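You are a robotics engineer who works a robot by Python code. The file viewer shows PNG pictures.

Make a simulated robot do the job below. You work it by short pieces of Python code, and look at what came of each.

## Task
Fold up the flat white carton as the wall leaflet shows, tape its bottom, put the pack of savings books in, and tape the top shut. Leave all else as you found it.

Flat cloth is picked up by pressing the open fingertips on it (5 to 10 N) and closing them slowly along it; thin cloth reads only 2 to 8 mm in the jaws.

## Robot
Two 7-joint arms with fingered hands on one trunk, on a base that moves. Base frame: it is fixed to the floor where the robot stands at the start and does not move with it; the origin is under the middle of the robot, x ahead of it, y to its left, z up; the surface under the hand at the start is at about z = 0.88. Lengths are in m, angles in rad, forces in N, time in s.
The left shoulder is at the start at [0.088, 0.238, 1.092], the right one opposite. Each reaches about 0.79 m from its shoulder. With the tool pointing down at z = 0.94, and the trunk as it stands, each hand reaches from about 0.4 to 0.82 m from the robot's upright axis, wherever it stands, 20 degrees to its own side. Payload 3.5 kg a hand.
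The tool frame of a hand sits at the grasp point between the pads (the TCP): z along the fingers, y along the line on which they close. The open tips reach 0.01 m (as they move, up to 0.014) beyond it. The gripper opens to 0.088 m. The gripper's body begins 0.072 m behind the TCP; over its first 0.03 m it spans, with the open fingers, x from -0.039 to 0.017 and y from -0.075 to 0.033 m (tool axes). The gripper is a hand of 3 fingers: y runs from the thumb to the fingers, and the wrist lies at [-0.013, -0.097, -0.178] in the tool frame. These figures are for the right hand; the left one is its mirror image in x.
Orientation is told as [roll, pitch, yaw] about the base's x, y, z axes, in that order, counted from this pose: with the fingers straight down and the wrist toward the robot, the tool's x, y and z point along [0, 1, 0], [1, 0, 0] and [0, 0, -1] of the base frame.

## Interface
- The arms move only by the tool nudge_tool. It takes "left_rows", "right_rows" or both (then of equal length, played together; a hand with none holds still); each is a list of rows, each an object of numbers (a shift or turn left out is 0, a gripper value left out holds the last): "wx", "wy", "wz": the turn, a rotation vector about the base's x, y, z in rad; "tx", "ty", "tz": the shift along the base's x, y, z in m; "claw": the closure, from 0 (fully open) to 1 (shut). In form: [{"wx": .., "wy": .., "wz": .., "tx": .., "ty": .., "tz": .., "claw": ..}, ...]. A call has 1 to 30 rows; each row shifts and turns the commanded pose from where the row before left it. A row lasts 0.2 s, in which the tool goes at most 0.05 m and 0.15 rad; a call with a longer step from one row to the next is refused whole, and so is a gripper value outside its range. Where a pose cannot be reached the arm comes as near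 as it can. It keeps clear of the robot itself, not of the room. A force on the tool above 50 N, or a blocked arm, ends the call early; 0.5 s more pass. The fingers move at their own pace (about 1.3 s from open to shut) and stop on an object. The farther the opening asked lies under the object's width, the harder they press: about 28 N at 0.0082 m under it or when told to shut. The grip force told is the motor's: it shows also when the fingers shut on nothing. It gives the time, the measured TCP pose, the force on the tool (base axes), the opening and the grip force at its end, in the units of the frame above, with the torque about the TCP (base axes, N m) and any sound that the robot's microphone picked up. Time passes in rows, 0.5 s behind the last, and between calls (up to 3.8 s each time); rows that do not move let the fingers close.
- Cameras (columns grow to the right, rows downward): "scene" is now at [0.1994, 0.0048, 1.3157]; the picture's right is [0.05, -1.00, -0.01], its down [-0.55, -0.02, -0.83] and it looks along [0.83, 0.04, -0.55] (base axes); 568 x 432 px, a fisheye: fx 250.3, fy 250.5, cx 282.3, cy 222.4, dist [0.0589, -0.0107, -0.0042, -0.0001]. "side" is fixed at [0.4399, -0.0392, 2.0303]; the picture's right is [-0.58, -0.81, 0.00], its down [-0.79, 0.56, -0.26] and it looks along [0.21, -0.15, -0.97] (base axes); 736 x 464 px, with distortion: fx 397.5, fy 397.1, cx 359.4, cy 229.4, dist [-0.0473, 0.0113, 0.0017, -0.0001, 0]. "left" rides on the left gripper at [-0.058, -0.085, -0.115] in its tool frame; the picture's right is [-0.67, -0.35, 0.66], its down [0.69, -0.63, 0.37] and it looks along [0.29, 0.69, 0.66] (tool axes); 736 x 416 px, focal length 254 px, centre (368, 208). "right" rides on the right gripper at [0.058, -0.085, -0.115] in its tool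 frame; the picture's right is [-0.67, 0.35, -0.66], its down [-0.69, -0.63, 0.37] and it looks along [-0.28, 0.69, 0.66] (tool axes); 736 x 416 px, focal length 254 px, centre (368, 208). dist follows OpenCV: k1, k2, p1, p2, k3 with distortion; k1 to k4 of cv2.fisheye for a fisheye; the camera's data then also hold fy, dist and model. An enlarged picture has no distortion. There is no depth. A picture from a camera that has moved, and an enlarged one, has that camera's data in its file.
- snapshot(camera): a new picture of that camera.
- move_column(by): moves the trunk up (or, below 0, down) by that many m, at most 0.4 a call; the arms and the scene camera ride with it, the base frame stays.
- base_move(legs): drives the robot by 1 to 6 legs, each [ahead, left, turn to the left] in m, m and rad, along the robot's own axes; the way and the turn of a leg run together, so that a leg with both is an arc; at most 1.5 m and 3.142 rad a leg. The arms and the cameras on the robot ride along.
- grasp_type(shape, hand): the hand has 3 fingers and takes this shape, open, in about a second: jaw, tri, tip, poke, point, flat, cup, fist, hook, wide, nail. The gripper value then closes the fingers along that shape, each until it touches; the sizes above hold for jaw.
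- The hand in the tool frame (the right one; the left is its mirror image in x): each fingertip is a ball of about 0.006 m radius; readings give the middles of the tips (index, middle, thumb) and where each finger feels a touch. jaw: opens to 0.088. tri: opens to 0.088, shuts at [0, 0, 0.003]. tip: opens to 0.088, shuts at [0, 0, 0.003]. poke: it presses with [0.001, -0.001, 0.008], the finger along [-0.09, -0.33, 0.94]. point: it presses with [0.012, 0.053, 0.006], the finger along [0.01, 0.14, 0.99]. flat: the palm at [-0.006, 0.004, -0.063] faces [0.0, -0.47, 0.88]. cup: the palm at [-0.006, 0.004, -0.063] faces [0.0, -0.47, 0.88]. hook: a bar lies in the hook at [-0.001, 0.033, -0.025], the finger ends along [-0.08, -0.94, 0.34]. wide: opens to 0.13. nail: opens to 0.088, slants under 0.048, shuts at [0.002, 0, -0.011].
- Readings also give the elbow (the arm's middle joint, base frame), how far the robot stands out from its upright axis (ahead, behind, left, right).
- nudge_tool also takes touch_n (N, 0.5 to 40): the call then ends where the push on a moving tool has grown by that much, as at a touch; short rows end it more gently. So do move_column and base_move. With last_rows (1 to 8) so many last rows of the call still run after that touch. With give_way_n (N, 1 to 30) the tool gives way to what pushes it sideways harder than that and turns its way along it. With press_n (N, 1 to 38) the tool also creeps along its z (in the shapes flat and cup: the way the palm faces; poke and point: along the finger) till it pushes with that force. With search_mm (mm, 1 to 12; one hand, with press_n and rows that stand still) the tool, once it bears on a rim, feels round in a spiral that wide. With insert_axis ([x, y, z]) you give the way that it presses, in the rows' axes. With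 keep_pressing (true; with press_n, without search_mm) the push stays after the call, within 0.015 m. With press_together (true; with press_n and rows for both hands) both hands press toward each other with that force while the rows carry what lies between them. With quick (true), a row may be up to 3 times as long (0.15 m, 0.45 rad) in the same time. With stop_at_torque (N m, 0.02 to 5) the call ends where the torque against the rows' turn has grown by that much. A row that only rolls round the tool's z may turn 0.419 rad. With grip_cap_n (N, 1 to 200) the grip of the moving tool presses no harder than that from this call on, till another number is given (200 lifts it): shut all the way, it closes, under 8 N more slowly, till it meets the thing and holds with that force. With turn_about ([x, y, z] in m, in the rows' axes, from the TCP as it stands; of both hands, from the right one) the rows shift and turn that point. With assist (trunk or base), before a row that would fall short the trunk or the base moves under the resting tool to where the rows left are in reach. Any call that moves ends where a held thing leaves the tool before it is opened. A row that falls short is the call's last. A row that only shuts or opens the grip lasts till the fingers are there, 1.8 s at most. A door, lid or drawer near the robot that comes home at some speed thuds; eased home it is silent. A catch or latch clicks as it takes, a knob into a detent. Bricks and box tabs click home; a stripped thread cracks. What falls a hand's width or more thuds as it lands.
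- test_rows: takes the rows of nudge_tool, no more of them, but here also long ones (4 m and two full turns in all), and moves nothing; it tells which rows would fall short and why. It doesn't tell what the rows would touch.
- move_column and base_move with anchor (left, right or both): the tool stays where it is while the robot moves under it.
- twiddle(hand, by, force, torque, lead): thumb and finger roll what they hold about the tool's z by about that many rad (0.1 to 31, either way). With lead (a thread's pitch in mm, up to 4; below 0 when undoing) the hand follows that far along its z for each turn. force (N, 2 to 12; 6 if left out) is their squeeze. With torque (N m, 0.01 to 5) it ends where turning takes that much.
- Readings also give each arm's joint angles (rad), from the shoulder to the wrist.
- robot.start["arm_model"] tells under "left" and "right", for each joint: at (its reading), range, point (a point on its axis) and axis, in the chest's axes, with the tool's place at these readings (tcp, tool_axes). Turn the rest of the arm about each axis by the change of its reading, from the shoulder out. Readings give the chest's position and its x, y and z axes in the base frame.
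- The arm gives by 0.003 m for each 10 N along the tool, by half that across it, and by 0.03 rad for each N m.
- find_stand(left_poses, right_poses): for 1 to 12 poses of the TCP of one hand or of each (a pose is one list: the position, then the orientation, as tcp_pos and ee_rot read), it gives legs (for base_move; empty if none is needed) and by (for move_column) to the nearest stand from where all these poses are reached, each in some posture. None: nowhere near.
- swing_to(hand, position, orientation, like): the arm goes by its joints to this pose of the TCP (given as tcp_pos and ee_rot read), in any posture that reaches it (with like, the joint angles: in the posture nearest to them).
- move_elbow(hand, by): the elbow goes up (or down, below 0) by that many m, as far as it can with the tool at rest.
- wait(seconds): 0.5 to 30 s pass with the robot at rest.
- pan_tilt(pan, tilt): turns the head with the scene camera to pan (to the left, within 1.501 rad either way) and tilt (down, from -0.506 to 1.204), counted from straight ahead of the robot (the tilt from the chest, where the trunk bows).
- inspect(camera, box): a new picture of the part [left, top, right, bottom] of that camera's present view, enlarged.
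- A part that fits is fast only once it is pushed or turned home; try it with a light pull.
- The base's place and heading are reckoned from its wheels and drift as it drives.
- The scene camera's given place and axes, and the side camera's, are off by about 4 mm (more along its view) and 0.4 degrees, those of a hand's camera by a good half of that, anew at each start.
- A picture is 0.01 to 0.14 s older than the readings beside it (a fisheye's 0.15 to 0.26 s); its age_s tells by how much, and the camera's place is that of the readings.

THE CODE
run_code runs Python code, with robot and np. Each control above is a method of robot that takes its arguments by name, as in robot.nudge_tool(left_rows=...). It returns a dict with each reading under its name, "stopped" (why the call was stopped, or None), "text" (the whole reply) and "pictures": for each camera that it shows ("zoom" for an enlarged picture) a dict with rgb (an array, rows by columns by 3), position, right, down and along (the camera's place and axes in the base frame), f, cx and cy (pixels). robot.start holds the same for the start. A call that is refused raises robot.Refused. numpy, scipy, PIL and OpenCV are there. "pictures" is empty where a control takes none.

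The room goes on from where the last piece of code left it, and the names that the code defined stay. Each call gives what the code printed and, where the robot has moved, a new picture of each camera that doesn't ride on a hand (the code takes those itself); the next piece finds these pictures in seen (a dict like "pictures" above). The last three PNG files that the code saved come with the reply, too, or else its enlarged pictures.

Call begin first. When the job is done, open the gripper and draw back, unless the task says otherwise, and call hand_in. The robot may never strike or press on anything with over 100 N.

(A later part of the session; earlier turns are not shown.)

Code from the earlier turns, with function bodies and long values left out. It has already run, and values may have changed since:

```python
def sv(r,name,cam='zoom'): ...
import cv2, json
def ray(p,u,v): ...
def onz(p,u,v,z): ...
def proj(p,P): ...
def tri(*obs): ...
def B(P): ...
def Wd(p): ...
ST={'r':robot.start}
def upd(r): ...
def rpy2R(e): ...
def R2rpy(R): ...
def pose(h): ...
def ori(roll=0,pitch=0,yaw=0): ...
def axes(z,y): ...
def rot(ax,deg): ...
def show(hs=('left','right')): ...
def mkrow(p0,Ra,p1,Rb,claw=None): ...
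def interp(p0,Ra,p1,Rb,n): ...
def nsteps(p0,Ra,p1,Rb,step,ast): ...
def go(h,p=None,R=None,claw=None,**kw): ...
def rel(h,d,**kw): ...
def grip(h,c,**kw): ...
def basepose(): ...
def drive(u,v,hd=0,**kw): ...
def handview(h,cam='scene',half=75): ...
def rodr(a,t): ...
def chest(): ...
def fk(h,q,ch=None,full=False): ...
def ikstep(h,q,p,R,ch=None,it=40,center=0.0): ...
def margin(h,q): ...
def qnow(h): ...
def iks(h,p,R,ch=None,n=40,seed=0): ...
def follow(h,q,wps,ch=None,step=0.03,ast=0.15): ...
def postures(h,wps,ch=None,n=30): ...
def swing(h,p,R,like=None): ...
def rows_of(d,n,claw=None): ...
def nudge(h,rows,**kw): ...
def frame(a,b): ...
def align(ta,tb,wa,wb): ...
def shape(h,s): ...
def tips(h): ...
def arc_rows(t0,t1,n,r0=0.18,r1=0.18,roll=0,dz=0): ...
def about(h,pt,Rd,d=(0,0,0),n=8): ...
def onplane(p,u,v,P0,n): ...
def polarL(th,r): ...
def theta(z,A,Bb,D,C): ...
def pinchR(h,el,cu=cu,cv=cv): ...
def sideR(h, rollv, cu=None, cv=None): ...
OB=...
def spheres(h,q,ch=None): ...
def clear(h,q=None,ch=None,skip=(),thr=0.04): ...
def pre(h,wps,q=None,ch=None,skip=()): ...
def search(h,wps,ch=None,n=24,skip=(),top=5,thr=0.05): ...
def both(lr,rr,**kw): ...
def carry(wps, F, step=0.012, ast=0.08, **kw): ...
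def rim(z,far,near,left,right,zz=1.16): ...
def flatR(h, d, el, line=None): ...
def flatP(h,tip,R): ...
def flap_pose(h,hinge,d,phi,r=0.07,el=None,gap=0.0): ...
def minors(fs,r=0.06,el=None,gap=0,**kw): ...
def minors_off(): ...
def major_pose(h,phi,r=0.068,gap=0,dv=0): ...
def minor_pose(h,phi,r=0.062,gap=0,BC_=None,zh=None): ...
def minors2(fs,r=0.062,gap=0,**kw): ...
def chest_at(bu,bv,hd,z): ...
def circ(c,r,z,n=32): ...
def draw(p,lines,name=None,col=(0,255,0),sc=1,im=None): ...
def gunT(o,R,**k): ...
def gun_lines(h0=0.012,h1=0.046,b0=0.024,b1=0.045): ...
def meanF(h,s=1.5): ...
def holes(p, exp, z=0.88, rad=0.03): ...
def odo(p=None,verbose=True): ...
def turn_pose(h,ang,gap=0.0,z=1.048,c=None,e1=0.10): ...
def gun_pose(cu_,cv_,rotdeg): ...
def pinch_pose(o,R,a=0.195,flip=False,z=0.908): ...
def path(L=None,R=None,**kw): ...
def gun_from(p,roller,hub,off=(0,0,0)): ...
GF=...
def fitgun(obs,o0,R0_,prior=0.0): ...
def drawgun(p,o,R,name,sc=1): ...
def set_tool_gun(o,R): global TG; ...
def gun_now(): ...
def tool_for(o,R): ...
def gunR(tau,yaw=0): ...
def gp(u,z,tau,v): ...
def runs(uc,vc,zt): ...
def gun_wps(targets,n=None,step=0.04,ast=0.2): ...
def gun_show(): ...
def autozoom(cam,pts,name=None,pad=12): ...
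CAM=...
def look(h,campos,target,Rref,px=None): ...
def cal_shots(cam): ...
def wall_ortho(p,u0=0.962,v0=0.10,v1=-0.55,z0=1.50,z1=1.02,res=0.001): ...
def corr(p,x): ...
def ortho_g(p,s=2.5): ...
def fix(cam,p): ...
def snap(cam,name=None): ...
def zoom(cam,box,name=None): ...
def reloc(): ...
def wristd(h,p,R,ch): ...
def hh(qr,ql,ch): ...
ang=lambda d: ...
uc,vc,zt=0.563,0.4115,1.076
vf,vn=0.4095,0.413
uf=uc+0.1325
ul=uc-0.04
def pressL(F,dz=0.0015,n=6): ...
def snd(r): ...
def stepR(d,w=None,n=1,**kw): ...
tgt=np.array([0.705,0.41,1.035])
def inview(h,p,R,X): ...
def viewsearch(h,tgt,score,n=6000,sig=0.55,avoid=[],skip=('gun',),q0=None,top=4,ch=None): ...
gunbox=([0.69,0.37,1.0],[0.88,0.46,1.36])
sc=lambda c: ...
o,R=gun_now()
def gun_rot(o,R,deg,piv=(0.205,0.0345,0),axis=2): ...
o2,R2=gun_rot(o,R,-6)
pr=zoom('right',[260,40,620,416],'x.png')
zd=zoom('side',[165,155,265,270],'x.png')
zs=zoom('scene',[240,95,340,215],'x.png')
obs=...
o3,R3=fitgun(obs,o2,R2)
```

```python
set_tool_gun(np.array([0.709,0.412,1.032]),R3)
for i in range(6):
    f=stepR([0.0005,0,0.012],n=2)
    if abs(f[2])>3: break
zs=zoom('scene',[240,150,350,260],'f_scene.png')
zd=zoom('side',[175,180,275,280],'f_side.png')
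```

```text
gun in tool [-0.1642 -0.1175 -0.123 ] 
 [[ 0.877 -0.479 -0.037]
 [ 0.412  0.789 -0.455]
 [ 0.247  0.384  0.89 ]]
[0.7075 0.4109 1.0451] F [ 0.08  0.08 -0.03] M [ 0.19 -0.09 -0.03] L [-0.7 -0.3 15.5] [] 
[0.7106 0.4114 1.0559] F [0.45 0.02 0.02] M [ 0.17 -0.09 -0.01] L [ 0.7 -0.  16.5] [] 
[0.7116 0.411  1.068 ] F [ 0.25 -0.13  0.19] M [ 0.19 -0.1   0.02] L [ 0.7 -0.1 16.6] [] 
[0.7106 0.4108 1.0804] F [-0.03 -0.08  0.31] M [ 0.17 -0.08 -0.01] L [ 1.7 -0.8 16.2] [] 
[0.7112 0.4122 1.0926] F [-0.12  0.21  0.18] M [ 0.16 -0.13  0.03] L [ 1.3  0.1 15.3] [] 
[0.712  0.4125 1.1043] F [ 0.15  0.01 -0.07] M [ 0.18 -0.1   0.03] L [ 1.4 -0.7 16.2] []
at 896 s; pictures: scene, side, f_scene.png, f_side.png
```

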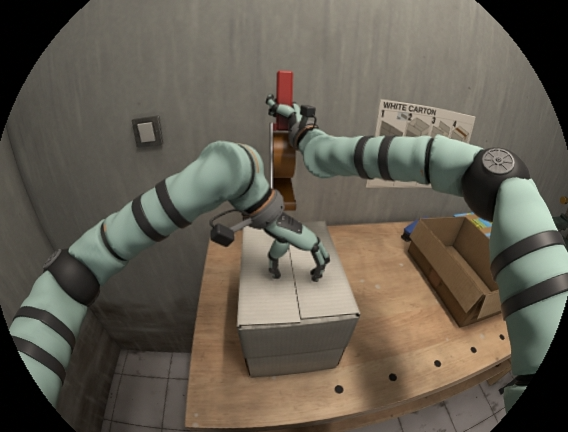

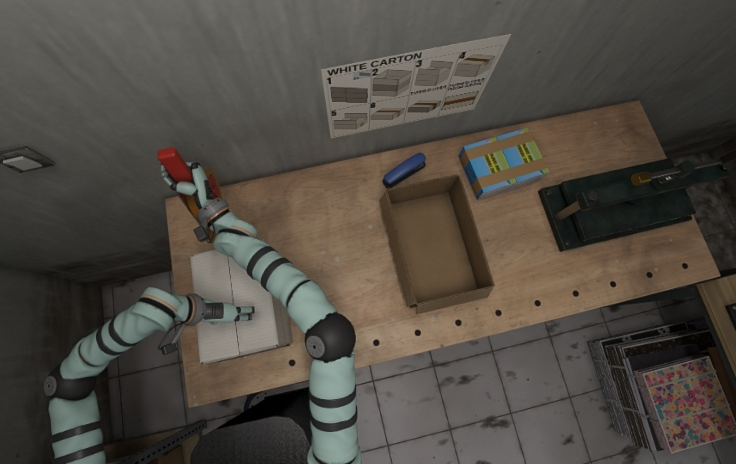

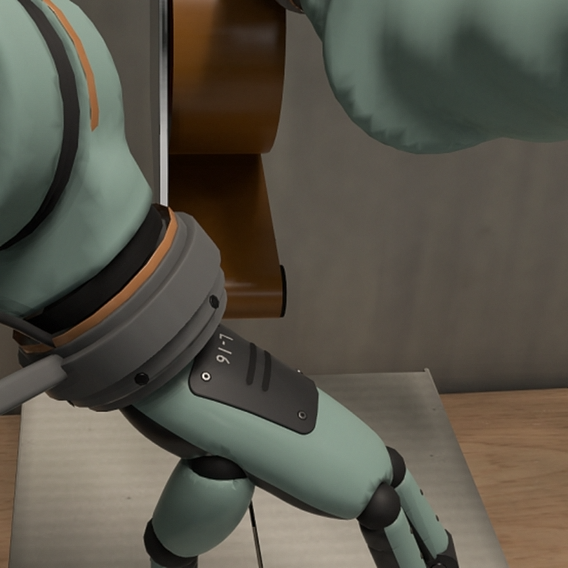

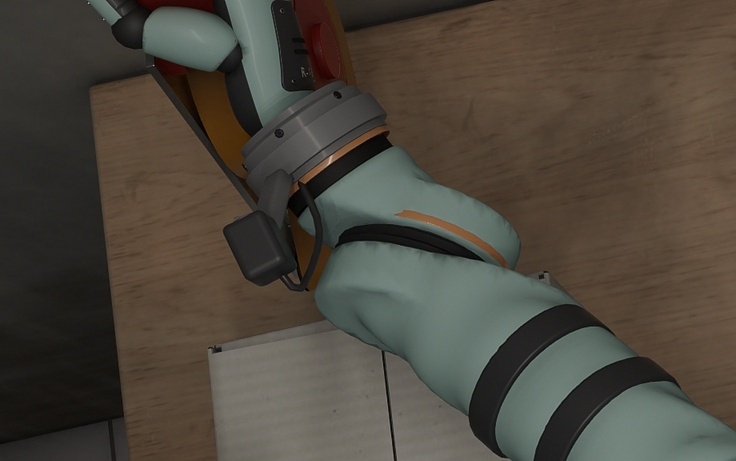

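```python
r=path(R=[gp(uf-0.012,zt+0.025,0,vf)],step=0.015,ast=0.05);gun_show()
F0R=meanF('right');print(F0R)
for i in range(14):
    f=stepR([0,0,-0.002 if i<4 else -0.0015])
    if f[2]>4.5: break
tgt=np.array([0.68,0.41,1.085])
gunbox=([0.60,0.33,1.07],[0.85,0.47,1.40])
sc=lambda c:-np.linalg.norm(c-[0.68,0.62,1.16])
vs=viewsearch('left',tgt,sc,n=30000,sig=0.6,avoid=[gunbox])
```

```text
right p [0.744  0.458  1.3246] rpy [105.5 -24.5 -29.9] F [ 0.3  0.5 -4.4] M [ 0.21 -0.01  0.02] w 0.0 g 0.0 elb [0.4  0.15 1.32]
  >> left_touch: [[-0.0087, 0.0338, 0.0091], [0.0081, 0.0295, 0.0093], [-0.0029, -0.0362, 0.0091]] | right_touch: [[0.004, -0.0116, -0.0392], [-0.0083, -0.0123, -0.0412], [0.0101, -0.0171, -0.0426]] | right joints allow a turn about the tool's z of: [2.269, -1.571] | stops so far: 4, the hardest at 53 N
gun roller [0.683  0.4072 1.1019] tau 0.1 c [ 0.     1.    -0.004]
[ 0.1175 -0.0489 -4.15  ]
[0.6834 0.4082 1.099 ] F [0.17 0.16 0.37] M [ 0.2  -0.01  0.04] L [ 2.1 -0.2 16.6] [] 
[0.6833 0.408  1.0973] F [-0.18  0.08 -0.37] M [ 0.15  0.01 -0.01] L [ 2.7  0.2 16.3] [] 
[0.6833 0.4092 1.0968] F [-0.39 -0.11  0.24] M [ 0.18 -0.02  0.  ] L [ 1.3 -1.4 17.7] [] 
[0.684  0.4083 1.0926] F [ 0.06 -0.03 -0.01] M [ 0.22  0.01 -0.02] L [ 1.4  0.5 16.3] [] 
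[0.6829 0.4077 1.091 ] F [-0.13 -0.29 -0.28] M [ 0.2  -0.01 -0.03] L [ 1.2 -0.  15.7] [] 
[0.6823 0.4079 1.0903] F [-0.29 -0.03  0.03] M [0.19 0.   0.04] L [ 2.1  0.5 16. ] [] 
[0.6815 0.4067 1.0896] F [-0.12  0.49  0.04] M [ 0.21 -0.02  0.01] L [-0.1 -0.4 16.7] [] 
[0.684  0.4071 1.0879] F [-0.3  -0.11 -0.17] M [ 0.23 -0.01  0.  ] L [ 1.2 -0.9 16.4] [] 
[0.6822 0.4079 1.0861] F [-0.14  0.36  0.12] M [ 0.17 -0.05  0.01] L [ 1.4  0.1 16.5] [] 
[0.6827 0.4071 1.0839] F [-0.16  0.25  0.13] M [ 0.17 -0.03  0.  ] L [ 2.   0.2 16.5] [] 
[0.684  0.4095 1.083 ] F [ 0.08 -0.18  0.29] M [ 0.21 -0.02 -0.02] L [ 0.5  0.2 16. ] [] 
[0.6839 0.4069 1.0811] F [0.52 0.16 3.25] M [0.09 0.09 0.06] L [ 1.2  0.2 17. ] [] 
[0.6829 0.4065 1.0809] F [0.95 0.14 6.55] M [-0.01  0.23  0.05] L [ 2.5  0.2 16. ] ['heard: rip'] 
-0.082 [ 1.5   0.53 -0.37  0.62  1.84 -1.64  0.21] [0.762 0.616 1.081] [-22.  -4. -35.] cam [0.678 0.661 1.202] [616.  52.]
-0.085 [ 1.63  0.72 -1.09  0.84  2.39 -1.46  0.64] [0.718 0.577 1.082] [-33.  11. -25.] cam [0.67  0.615 1.224] [568. 125.]
-0.086 [ 1.42  0.72 -0.7   1.02  2.3  -1.35 -0.13] [0.715 0.567 1.1  ] [-16. -20. -56.] cam [0.626 0.655 1.19 ] [465. 136.]
-0.087 [ 1.64  0.61 -0.96  0.7   2.39 -1.86 -0.3 ] [0.701 0.605 1.061] [ -4.   7. -78.] cam [0.638 0.663 1.19 ] [321.  47.]
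at 911 s; pictures: scene, side
```

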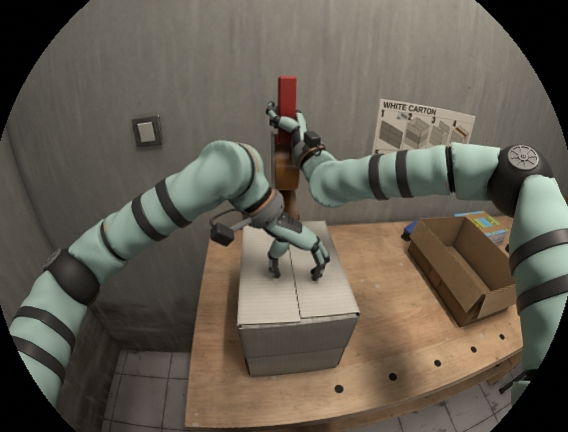

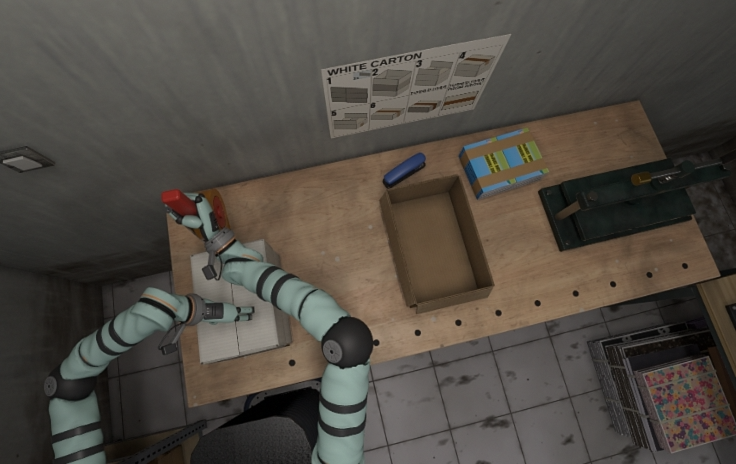

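```python
f=stepR([0,0,-0.001])
Rl=pose('left')[1]
_,qv,pv,Rv,_,_=vs[2]
w=[(np.array([ul,vc,1.125]),Rl),(np.array([ul+0.02,vc+0.15,1.14]),Rl),(pv,Rv)]
pre('left',w,skip=('gun',))
r=path(L=w[:1],step=0.008);print(snd(r))
r=path(L=w[1:]);print(snd(r))
print(meanF('right')-F0R)
pl=snap('left','s_left.png')
zl=autozoom('left',[[0.62,0.41,1.07],[0.74,0.41,1.07],[0.68,0.38,1.12],[0.68,0.44,1.05]],'z_left.png')
```

```text
[0.6811 0.4063 1.0819] F [0.46 0.25 9.53] M [-0.11  0.27  0.01] L [ 2.4 -0.2 16.2] [] 
left err 0.000 margin 0.31 q [ 1.35  0.63 -0.47  1.01  2.13 -1.49 -0.05] {}
left p [0.5229 0.4109 1.1184] rpy [ -0.2  -0.1 -97.1] F [0.4 0.9 1.2] M [-0.01 -0.05 -0.02] w 0.0508 g 0.0 elb [0.45 0.75 1.18]
  >> right_touch: [[0.0039, -0.0109, -0.0392], [-0.0085, -0.0115, -0.0414], [0.0114, -0.0171, -0.0422]] | left joints allow a turn about the tool's z of: [0.698, -2.443] | stops so far: 4, the hardest at 53 N
[]
left p [0.7162 0.5678 1.102 ] rpy [-15.8 -20.1 -55.8] F [ 0.5  0.3 -0.2] M [ 0.01 -0.05 -0.02] w 0.051 g 0.1 elb [0.42 0.82 1.13]
  >> right_touch: [[0.0048, -0.0128, -0.0395], [-0.0083, -0.012, -0.0411], [0.0112, -0.0171, -0.0421]] | left joints allow a turn about the tool's z of: [0.524, -2.443] | stops so far: 4, the hardest at 53 N
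[]
[0.6777 0.0089 9.18  ]
at 918 s; pictures: scene, side, s_left.png, z_left.png
```

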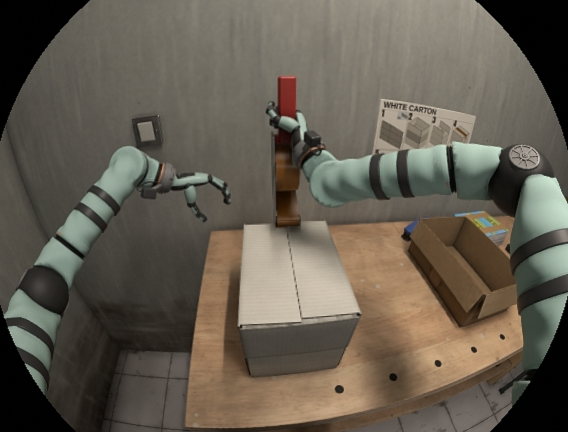

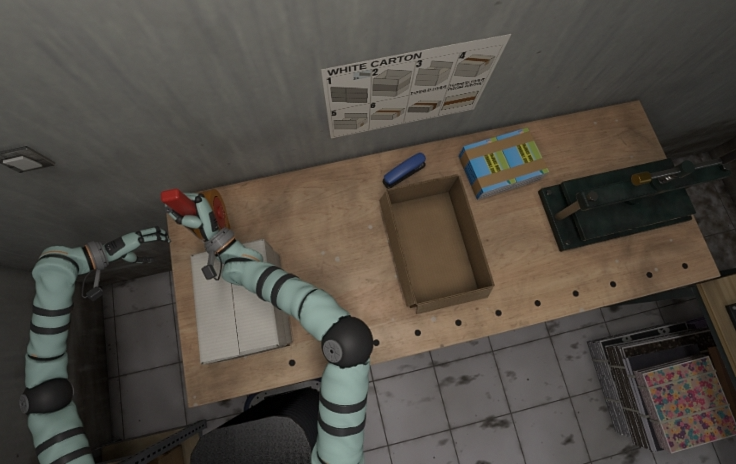

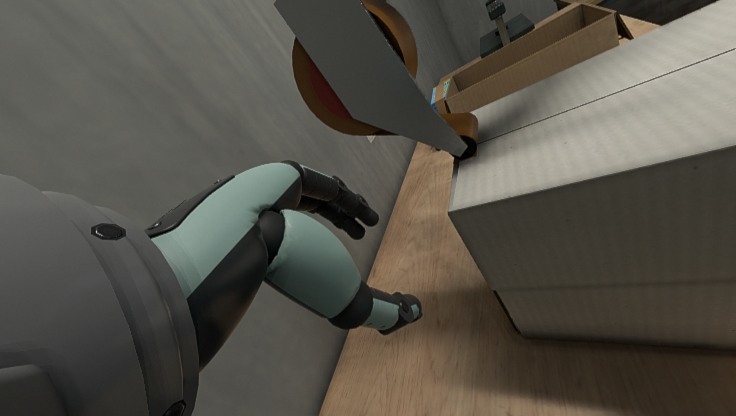

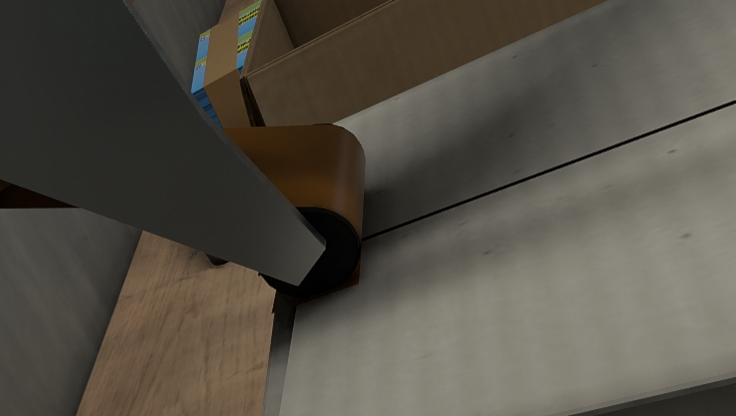

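```python
zs=zoom('scene',[255,170,335,250],'f_scene.png')
for i in range(8):
    f=stepR([-0.004,0,0])
    if abs(f[0])>5: break
zl=autozoom('left',[[0.60,0.41,1.07],[0.74,0.41,1.07],[0.68,0.38,1.12],[0.68,0.44,1.05]],'z_left.png')
```

```text
[0.6778 0.4068 1.0818] F [ 0.76 -0.19  9.1 ] M [-0.2   0.36  0.07] L [ 0.5 -0.1  0.9] [] 
[0.6726 0.4065 1.0823] F [ 0.84  0.19 10.04] M [-0.24  0.34  0.06] L [0.2 0.7 0.4] ['heard: rip'] 
[0.668  0.4065 1.0822] F [ 0.62 -0.    9.39] M [-0.2   0.4   0.03] L [ 0.6 -0.7 -0.6] [] 
[0.6661 0.4057 1.0823] F [ 0.78 -0.21  9.42] M [-0.21  0.32  0.04] L [ 0.5  0.3 -0.4] [] 
[0.6619 0.4058 1.0815] F [ 0.98 -0.21  9.15] M [-0.2   0.33  0.05] L [ 0.5  0.  -0.5] [] 
[0.6573 0.407  1.0823] F [ 0.47 -0.12  8.75] M [-0.17  0.38  0.07] L [-0.6  0.3 -0.2] [] 
[0.654 0.406 1.082] F [0.48 0.19 9.24] M [-0.18  0.37  0.04] L [-0.5  0.6  0.9] ['heard: rip'] 
[0.6491 0.4072 1.0812] F [ 0.48 -0.24  9.36] M [-0.19  0.31  0.06] L [-0.   0.6 -0.4] []
at 927 s; pictures: scene, side, f_scene.png, z_left.png
```

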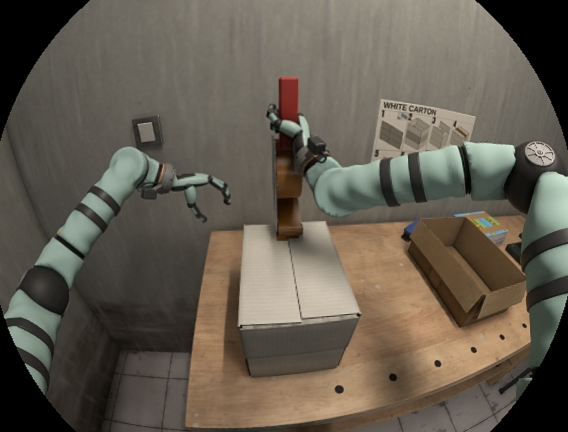

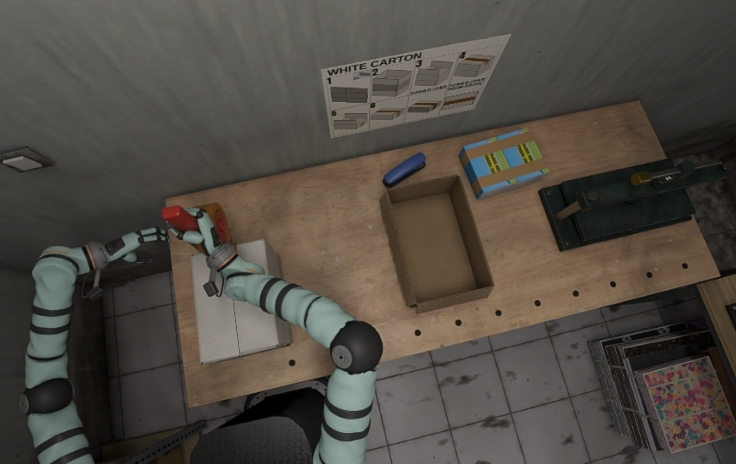

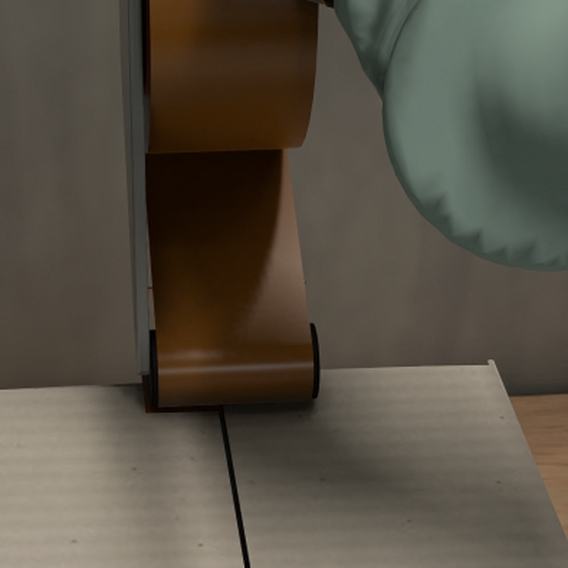

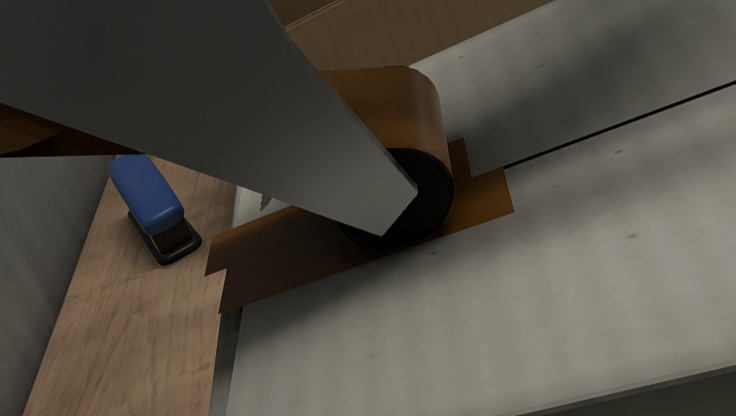

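```python
def rollto(u,v,Ft=10,du=0.012,tau=None):
    while True:
        o=gun_now()[0]
        d=u-o[0]
        if abs(d)<0.003: break
        s=np.clip(d,-du,du); k=abs(s/d)
        dz=float(np.clip((FL[0]-Ft)*0.0003,-0.001,0.001))
        f=stepR([s,(v-o[1])*min(1,k*2),dz],n=3);FL[0]=f[2]
        if abs(f[0])>5 or f[2]>25 or ST['r']['stopped']: print('halt');break
FL=[9.3]
rollto(0.575,0.412)
zl=autozoom('left',[[0.54,0.41,1.07],[0.72,0.41,1.07],[0.62,0.36,1.12],[0.62,0.46,1.05]],'z_left.png')
zs=zoom('scene',[235,190,365,330],'f_scene.png');print(qnow('right').round(2))
```

```text
[0.6371 0.4084 1.0807] F [ 0.89 -0.41  9.07] M [-0.22  0.37  0.01] L [-0.3 -0.3 -0.3] [] 
[0.6266 0.409  1.0812] F [ 0.81 -0.36 10.18] M [-0.33  0.37  0.08] L [0.5 0.1 0.5] ['heard: rip'] 
[0.6119 0.4109 1.0817] F [ 0.72 -0.33  9.56] M [-0.26  0.4   0.05] L [-0.9 -0.3 -0.2] [] 
[0.6013 0.4126 1.0814] F [0.69 0.38 9.67] M [-0.2   0.39  0.05] L [-0.3  0.1 -0.5] ['heard: rip'] 
[0.5894 0.4115 1.0811] F [ 0.35 -0.16  9.  ] M [-0.13  0.43  0.04] L [ 0.1 -1.3  0. ] ['heard: rip'] 
[0.5775 0.4127 1.08  ] F [ 1.1   0.4  12.04] M [-0.27  0.54  0.03] L [0.1 0.4 0.3] [] 
[ 2.22  0.99 -2.02  2.    2.29  1.36  0.35]
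at 935 s; pictures: scene, side, z_left.png, f_scene.png
```

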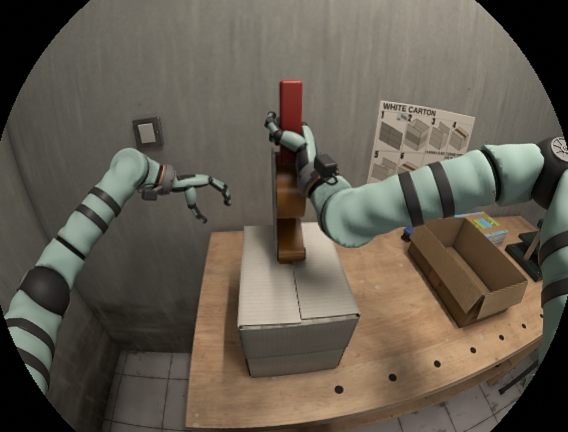

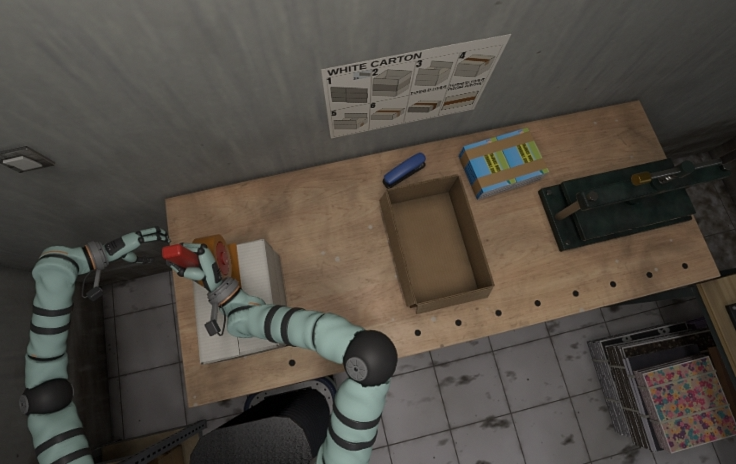

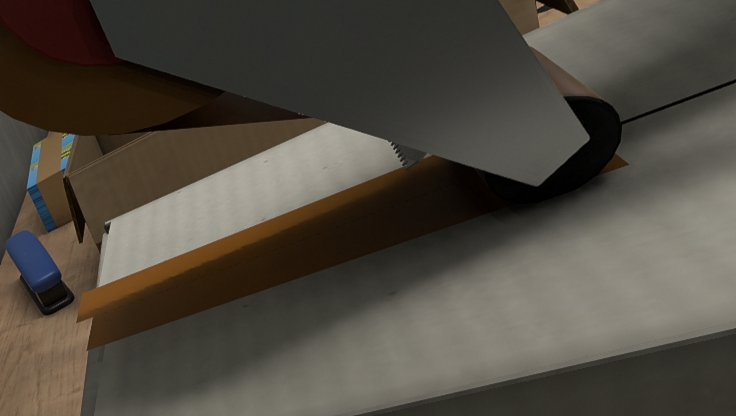

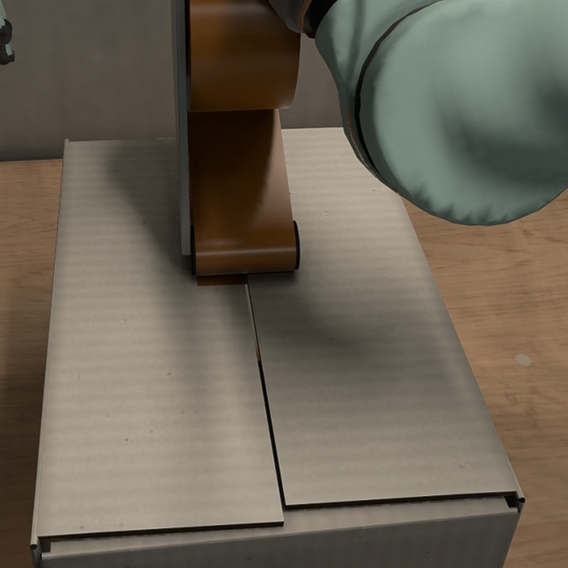

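```python
un=uc-0.1325
zr=1.0815  # model roller height when it presses on the top
def endrun(te): return [gp(0.575,zr,0,0.412),gp(un+0.03,zr,10,vn),gp(un,zr,35,vn),gp(un-0.012,zr-0.012,te,vn),gp(un-0.012,zr-0.065,te,vn),gp(un-0.015,zr-0.065,25,vn)]
for st in [(-0.10,0.42,0),(-0.09,0.44,-12),(-0.12,0.42,-15)]:
    ch=chest_at(st[0],st[1],np.radians(st[2]),1.155);print(st)
    res=search('right',endrun(70),ch,skip=('gun','white'),top=2)
    res=search('left',[(np.array([0.54,vc+0.05,1.13]),ori(-10,0,-30)),(np.array([0.54,vc+0.05,1.083]),ori(-10,0,-30))],ch,skip=('gun','white'),top=2)
```

```text
(-0.1, 0.42, 0)
right err 0.000 m 0.50 [ 1.43  0.21 -0.32  0.92  2.31  0.08 -0.36] elb [0.27 0.22 1.1 ] -> [ 0.8   0.28 -0.56  1.98  1.67  0.4  -0.33] {}
right err 0.000 m 0.50 [ 1.51  0.35 -0.67  0.93  1.93  0.26  0.28] elb [0.27 0.19 1.13] -> [ 1.01  0.55 -0.83  1.99  1.63  0.81 -0.28] {}
left err 0.000 m 0.97 [ 1.69  0.65 -0.92  1.09  1.89 -1.51  0.76] elb [0.27 0.72 1.2 ] -> [ 1.6   0.66 -0.93  1.16  1.81 -1.42  0.75] {}
left err 0.000 m 0.63 [ 1.49  0.24 -0.05  1.08  1.37 -2.09  0.79] elb [0.27 0.63 1.12] -> [ 1.37  0.23 -0.09  1.15  1.32 -2.01  0.75] {}
(-0.09, 0.44, -12)
right err 0.000 m 0.43 [ 1.4   0.33 -0.47  1.05  2.35  0.17 -0.28] elb [0.28 0.2  1.1 ] -> [ 0.82  0.41 -0.61  2.05  1.7   0.51 -0.33] {}
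right err 0.000 m 0.41 [ 2.    0.59 -1.9   1.06 -0.48 -0.87 -1.84] elb [0.27 0.18 1.27] -> [ 1.73  0.86 -1.69  2.08 -0.52 -1.73 -2.33] {}
left err 0.000 m 0.99 [ 1.7   0.64 -0.95  1.14  1.88 -1.49  0.82] elb [0.28 0.73 1.21] -> [ 1.61  0.65 -0.96  1.2   1.79 -1.41  0.82] {}
left err 0.000 m 0.64 [ 1.48  0.24 -0.12  1.12  1.4  -2.08  0.86] elb [0.28 0.65 1.12] -> [ 1.37  0.24 -0.17  1.19  1.35 -1.99  0.82] {}
(-0.12, 0.42, -15)
right err 0.000 m 0.56 [ 1.83  0.43 -1.5   0.72  1.93  0.59  0.94] elb [0.25 0.2  1.21] -> [ 1.48  0.77 -1.36  1.93  1.59  1.38 -0.17] {}
right err 0.000 m 0.58 [ 1.58  0.28 -0.65  0.71  1.34  0.23  0.88] elb [0.25 0.21 1.14] -> [ 0.93  0.42 -0.68  1.91  1.57  0.59 -0.18] {}
left err 0.000 m 0.90 [ 1.71  0.59 -0.89  0.94  1.88 -1.51  0.67] elb [0.25 0.7  1.21] -> [ 1.61  0.6  -0.9   1.02  1.8  -1.43  0.66] {}
left err 0.000 m 0.61 [ 1.54  0.22 -0.    0.93  1.27 -2.01  0.67] elb [0.25 0.62 1.14] -> [ 1.43  0.21 -0.04  1.01  1.24 -1.94  0.64] {}
at 935 s; pictures: none, as the robot has not moved
```

```python
w=[(np.array([0.56,0.58,1.13]),ori(-10,0,-30))]
pre('left',w,skip=('gun',));r=path(L=w)
print(meanF('right')-F0R)
r=drive(-0.12,0.44,basepose()[2],anchor='both');print(snd(r));show();gun_show()
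print(meanF('right')-F0R,qnow('right').round(2),qnow('left').round(2));reloc()
r=upd(robot.pan_tilt(pan=-0.05,tilt=0.3))
```

```text
left err 0.000 margin 0.57 q [ 1.54  1.14 -0.9   1.94  1.97 -1.48  1.15] {}
left p [0.5583 0.5806 1.1303] rpy [-10.    0.2 -30. ] F [-0.   0.3 -0.3] M [-0.01 -0.02  0.04] w 0.051 g 0.0 elb [0.37 0.91 1.22]
  >> right_touch: [[0.0042, -0.0111, -0.04], [-0.0093, -0.0128, -0.0408], [0.0109, -0.0166, -0.0417]] | left joints allow a turn about the tool's z of: [1.396, -1.92] | stops so far: 4, the hardest at 53 N
[ 0.985   0.1031 11.7   ]
base [-0.1171  0.4395  0.008 ] None
[]
left p [0.564  0.5813 1.1301] rpy [ -9.9   0.3 -30.1] F [-0.1 -0.4  1.1] M [-0.02 -0.02  0.02] w 0.051 g 0.0 elb [0.24 0.75 1.21]
right p [0.6462 0.4643 1.3021] rpy [104.7 -23.9 -29.5] F [-0.1  0.4  6.1] M [-0.06  0.54  0.  ] w 0.0 g 0.1 elb [0.25 0.22 1.25]
  >> right_touch: [[0.0036, -0.0113, -0.0401], [-0.0082, -0.0116, -0.0407], [0.0093, -0.0167, -0.0417]] | stops so far: 4, the hardest at 53 N
gun roller [0.5818 0.4121 1.0807] tau -0.8 c [-0.002  1.    -0.01 ]
[-0.2366  0.0755  3.76  ] [ 1.96  0.47 -1.96  0.77  2.13  0.74  1.1 ] [ 1.67  0.7  -0.86  0.82  2.   -1.55  0.43]
reloc [0, 1, 2, 3] shift at work place [0.0014 0.0001] deg 0.17 max res 0.6 mm
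at 946 s; pictures: scene, side
```

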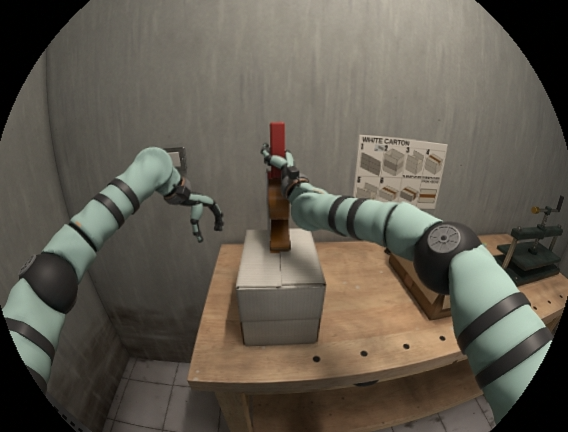

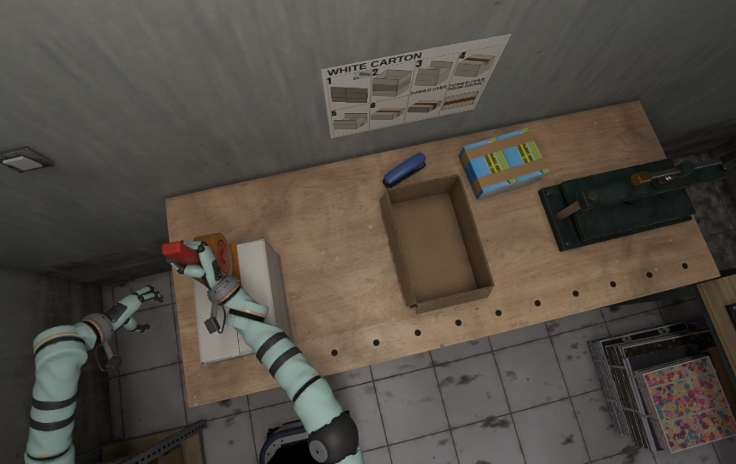

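```python
for i in range(2):
    print(meanF('right',1),B(ST['r']['right_moment']).round(2))
f=stepR([-0.004,0,0],n=2);f=stepR([-0.004,0,0],n=2)
```

```text
[-0.0402 -0.0598 -1.95  ] [ 0.08  0.12 -0.02]
[-0.0016 -0.2061 -1.6   ] [ 0.06  0.14 -0.02]
[0.5778 0.4108 1.0811] F [0.4  0.12 3.35] M [0.07 0.09 0.05] L [ 0.8  0.2 -0.3] [] 
[0.5747 0.4113 1.0816] F [ 0.23 -0.11  3.29] M [0.11 0.11 0.03] L [0.3 0.3 0.2] []
at 950 s; pictures: scene, side
```

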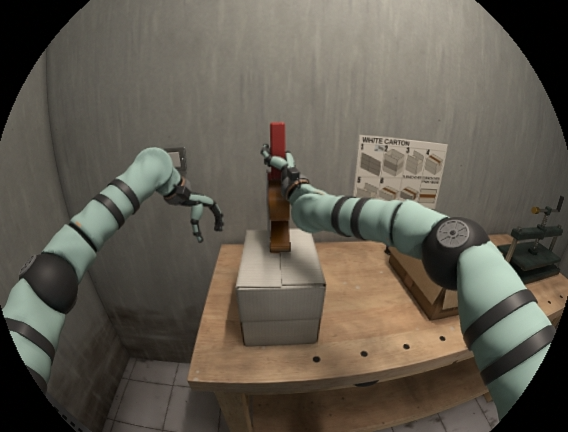

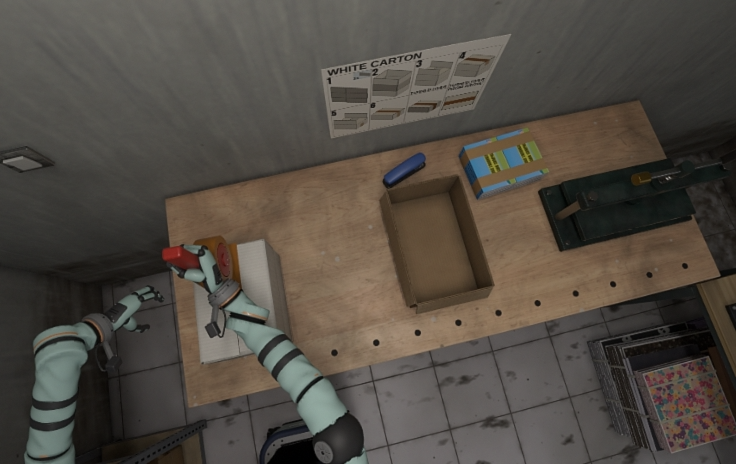

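```python
def pressR(d,Ft,k=0.0003,mx=0.002,n=8,tol=1.2):
    d=np.array(d,float);f=stepR([0,0,0])
    for i in range(n):
        e=Ft+f@d
        if abs(e)<tol: break
        f=stepR(d*np.clip(e*k,-mx,mx))
    return f
f=pressR([0,0,-1],10);FL[0]=f[2]
rollto(0.465,0.414)
zs=zoom('scene',[220,200,345,350],'f_scene.png');print(qnow('right').round(2))
pl=snap('left','s_left.png')
```

```text
[0.5744 0.4111 1.0817] F [0.38 0.1  3.07] M [0.04 0.09 0.01] L [-0.1  0.3  0.3] [] 
[0.5724 0.4114 1.0811] F [0.78 0.17 6.61] M [-0.08  0.32  0.02] L [-0.6 -0.3 -0.2] [] 
[0.5719 0.4111 1.0823] F [0.61 0.07 7.96] M [-0.16  0.38  0.03] L [-0.7  0.2  0.3] ['heard: rip'] 
[0.5722 0.4111 1.0822] F [0.68 0.1  9.25] M [-0.15  0.39  0.03] L [ 0.8  0.3 -0.1] [] 
[0.5585 0.4103 1.0797] F [ 0.09  0.18 10.23] M [-0.2   0.54  0.05] L [ 0.   1.  -0.2] [] 
[0.5457 0.4112 1.0812] F [ 0.72 -0.08  9.61] M [-0.24  0.43  0.08] L [ 0.3 -0.2 -0.3] ['heard: rip'] 
[0.5348 0.4132 1.0808] F [ 0.82 -0.3   9.67] M [-0.3   0.41  0.11] L [-0.1  1.   0.1] [] 
[0.5237 0.4123 1.0807] F [ 0.99 -0.22  9.62] M [-0.19  0.46  0.  ] L [-0.1 -1.   0. ] ['heard: rip'] 
[0.5088 0.4136 1.0809] F [-0.2  -0.54  8.87] M [-0.12  0.61  0.02] L [ 0.5  1.2 -0.1] ['heard: rip'] 
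[0.4979 0.4128 1.0806] F [ 0.46  0.25 10.42] M [-0.22  0.48  0.03] L [ 0.2 -0.  -0.3] [] 
[0.4859 0.4148 1.0801] F [ 0.6   0.02 10.04] M [-0.25  0.52  0.  ] L [-0.2 -0.2  0.2] ['heard: rip'] 
[0.4737 0.4122 1.0807] F [0.61 0.18 9.84] M [-0.2   0.58  0.02] L [ 0.1  0.3 -0.7] [] 
[0.4666 0.4142 1.0801] F [ 0.39 -0.35 10.39] M [-0.27  0.53  0.05] L [-0.2  0.1  0.2] ['heard: rip'] 
[ 2.17  0.76 -2.    1.57  2.37  1.12  0.55]
at 965 s; pictures: scene, side, f_scene.png, s_left.png
```

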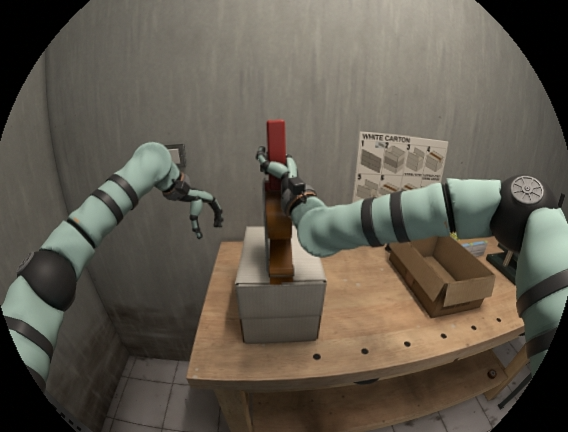

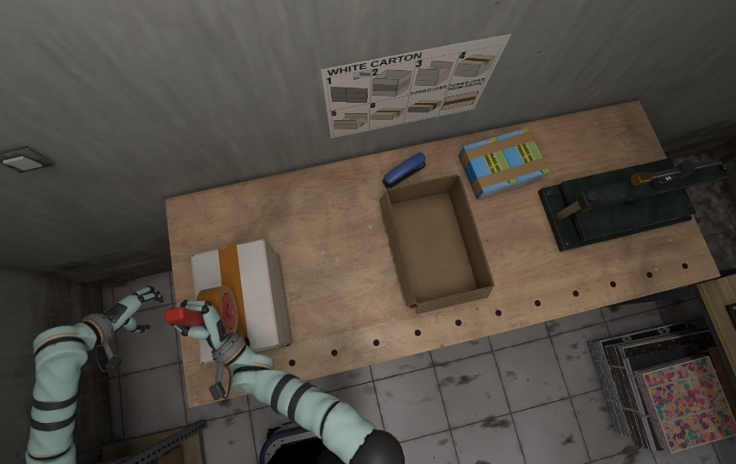

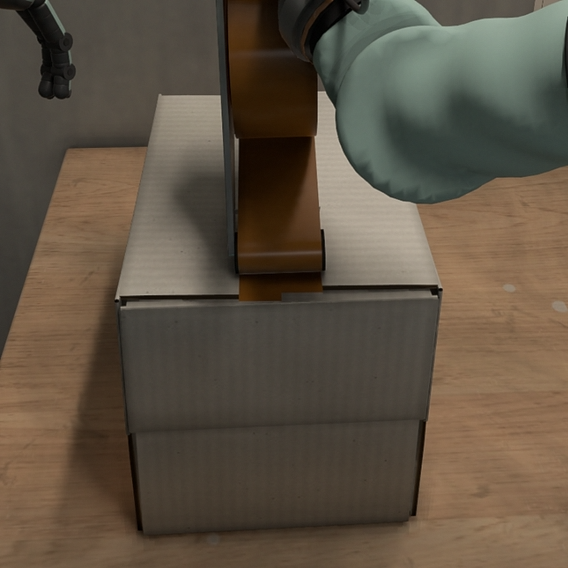

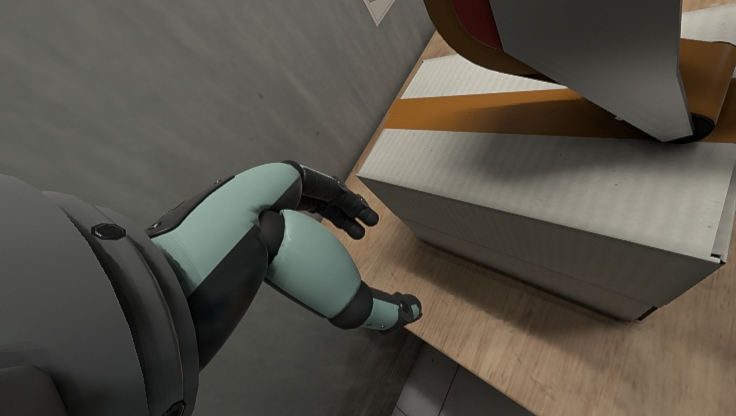

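```python
o,R=gun_now()
zl=zoom('left',[560,0,736,170],'x.png');drawgun(zl,o,R,'z_left.png')
zs2=zoom('scene',[235,110,335,300],'x.png');drawgun(zs2,o,R,'f_scene.png')
zd=zoom('side',[155,270,275,380],'x.png');drawgun(zd,o,R,'f_side.png')
```

```text
at 965 s; pictures: f_scene.png, x.png, f_side.png
```

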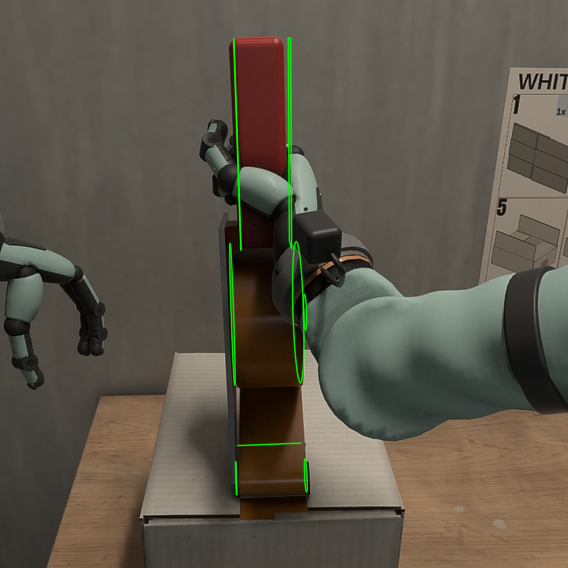

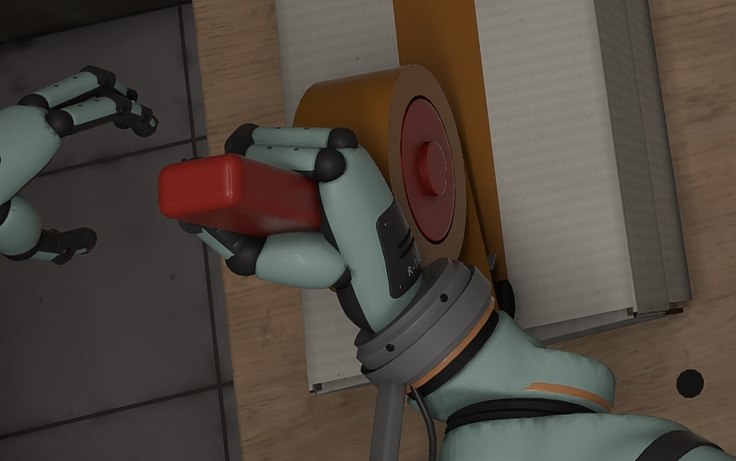

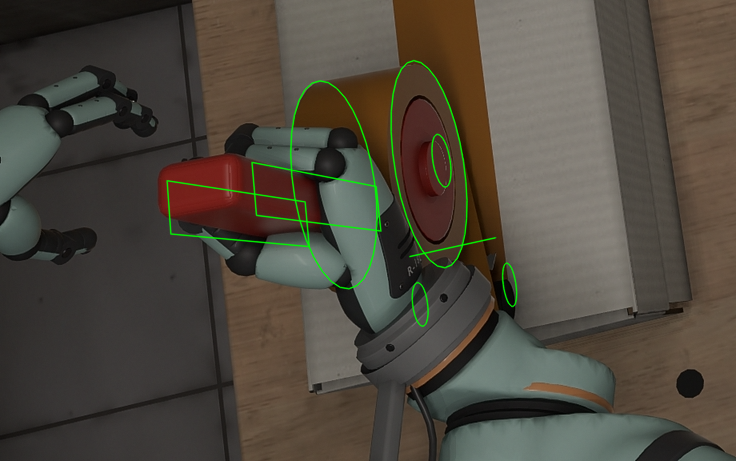

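```python
obs=[(zd,'hub',(438,168)),(zd,'hend',(200,187)),(zd,'roller_top',(505,300)),(zs2,'roller_top',(308,477)),(zs2,'roller_bot',(237,477)),(zs2,'hend',(256,38))]
o3,R3=fitgun(obs,o,R);print(o3,o,R3.round(3))
drawgun(zl,o3,R3,'z_left.png')
for k,uv in {'wallL':(122,309),'wallR':(438,301)}.items(): print(k,B(onz(zs,*uv,1.072)).round(4))
```

```text
resid mm [1.  0.2 2.  1.4 2.2 2. ]
[0.4591 0.4145 1.084 ] [0.4666 0.4142 1.0801] [[ 0.074  0.997  0.01 ]
 [ 0.038 -0.013  0.999]
 [ 0.997 -0.073 -0.039]]
wallL [0.4239 0.5009 1.072 ]
wallR [0.4252 0.3256 1.072 ]
at 965 s; pictures: z_left.png
```

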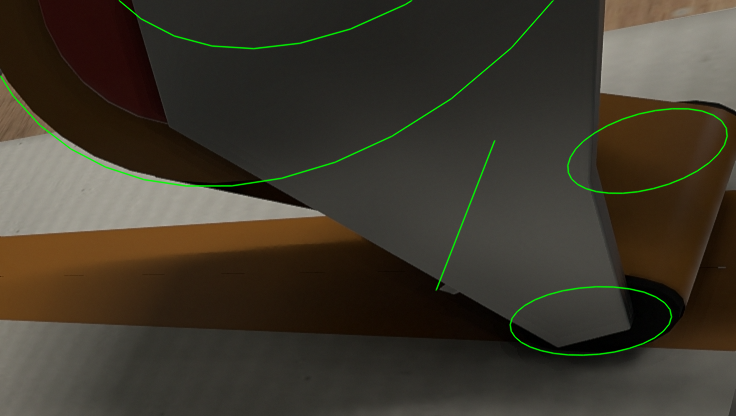

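```python
set_tool_gun(np.array([0.458,0.4145,1.085]),R3)
def tau_now():
    R=gun_now()[1];return np.degrees(np.arctan2(-R[0,0],R[2,0]))
def stepG(d,dtau=0,n=None,ax=(0,-1.,0),**kw):
    d=np.array(d,float);n=n or max(1,int(np.ceil(abs(dtau)/1.7)),int(np.ceil(np.linalg.norm(d)/0.004)))
    w=Wd(np.array(ax)*np.radians(dtau))/n;t=Wd(d)/n
    rows=[dict(zip(('tx','ty','tz','wx','wy','wz'),map(float,[*t,*w]))) for _ in range(n)]
    ta=[float(x) for x in Wd(gun_now()[0]-pose('right')[0])]
    r=upd(robot.nudge_tool(right_rows=rows+[{}]*3,turn_about=ta,**kw))
    m=[l for l in r['text'].split('\n') if l.startswith('right_mean force')]
    f=(B(json.loads(m[0].split(':')[1])) if m else B(r['right_force']))-F0R
    print(gun_now()[0].round(4),'tau %.0f'%tau_now(),'F',f.round(1),'M',B(r['right_moment']).round(2),'L',B(r['left_force']).round(1),snd(r),r['stopped'] or '')
    return f
f=stepG([0,0,0.0005])
for i in range(7):
    f=stepG([0,0,float(np.clip((f[2]-8)*0.0003,-0.002,0.002))],5)
    if f[2]>20 or abs(f[0])>4: break
print(qnow('right').round(2))
```

```text
gun in tool [-0.156  -0.1226 -0.125 ] 
 [[ 0.855 -0.515 -0.055]
 [ 0.44   0.778 -0.448]
 [ 0.274  0.359  0.892]]
[0.4582 0.4148 1.0849] tau -4 F [ 0.9 -0.8 10.3] M [-0.31  0.54  0.07] L [ 0.5  0.1 -0.2] [] 
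[0.457  0.417  1.0858] tau 1 F [-0.6 -0.9  7.3] M [-0.21  0.51  0.02] L [-0.3 -0.1  0.2] [] 
[0.4574 0.417  1.0845] tau 6 F [-1.  -0.5  8.1] M [-0.24  0.52 -0.02] L [ 0.3 -0.5  0.3] [] 
[0.4585 0.4172 1.0845] tau 11 F [-0.7 -0.3  6.3] M [-0.15  0.28 -0.02] L [ 0.3  0.4 -0.6] ['heard: rip'] 
[0.4594 0.4171 1.0847] tau 16 F [-1.   0.5  5.9] M [-0.07  0.19 -0.08] L [-0.3  0.5  0.6] [] 
[0.4607 0.4172 1.0826] tau 22 F [-0.6 -0.3  5.1] M [-0.09  0.12  0.  ] L [ 0.2 -0.2  0. ] [] 
[0.4595 0.4174 1.0829] tau 27 F [-1.   0.2  4.8] M [-0.05  0.08 -0.03] L [-0.2  0.  -0.1] [] 
[0.4603 0.4158 1.0815] tau 32 F [-0.9  0.3  4.8] M [-0.09 -0.03 -0.02] L [1.5 1.4 0.1] [] 
[ 2.04  0.8  -1.96  1.83  1.56  1.85 -0.06]
at 976 s; pictures: scene, side
```

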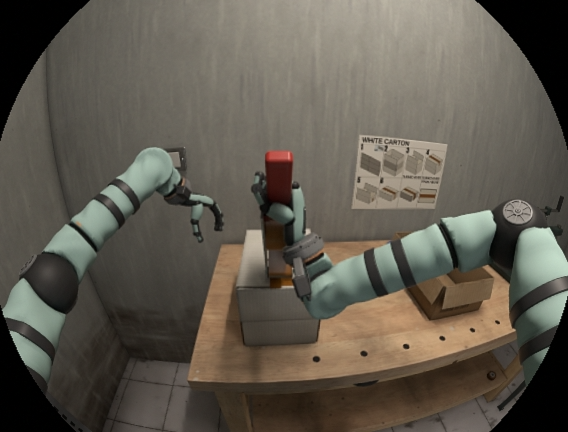

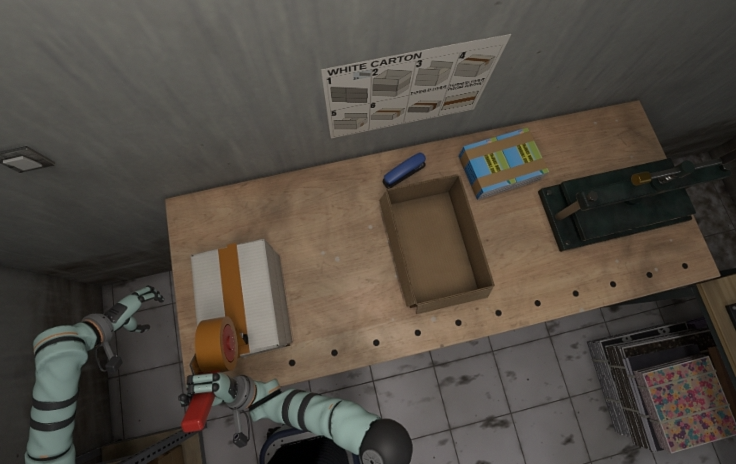

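```python
Rh=ori(0,0,-45);ph=np.array([0.565,vc+0.04,1.11])
pre('left',[(ph+[0,0.05,0.01],Rh),(ph,Rh),(ph-[0,0,0.03],Rh)],skip=('gun','white'))
r=path(L=[(ph+[0,0.05,0.01],Rh),(ph,Rh)],quiet=True)
r=go('left',ph-[0,0,0.035],step=0.004,touch_n=6,quiet=True)
pressL(20,n=8);show()
```

```text
left err 0.000 margin 0.49 q [ 1.72  0.36 -0.88  0.61  1.81 -1.41  0.16] {}
STOPPED stopped in row 9 (left hand): the force on the tool changed by as much as was asked; the commanded pose now lies on the row's line, as far along as the tool got
left F [ 6.5 -0.5 21.1] [0.5638 0.4515 1.0836]
left p [0.5638 0.4515 1.0836] rpy [ -0.1  -0.1 -44.9] F [ 6.5 -0.3 21.4] M [ 0.2   0.07 -0.11] w 0.0538 g 0.0 elb [0.25 0.66 1.2 ]
right p [0.3945 0.4702 1.3013] rpy [130.9 -52.5 -45.8] F [ 0.1 -0.2 -2.2] M [0.09 0.1  0.02] w 0.0 g 0.1 elb [0.22 0.13 1.29]
  >> left_mean force: [5.82, -2.97, 21.12] | left_touch: [-, [0.0091, 0.0319, 0.0096], [-0.0032, -0.0378, 0.0102]] | right_mean force: [0.0, -0.31, -2.31] | right_touch: [[0.0041, -0.0122, -0.0402], [-0.0077, -0.0118, -0.0406], [0.0101, -0.0162, -0.0414]] | stops so far: 4, the hardest at 53 N
at 989 s; pictures: scene, side
```

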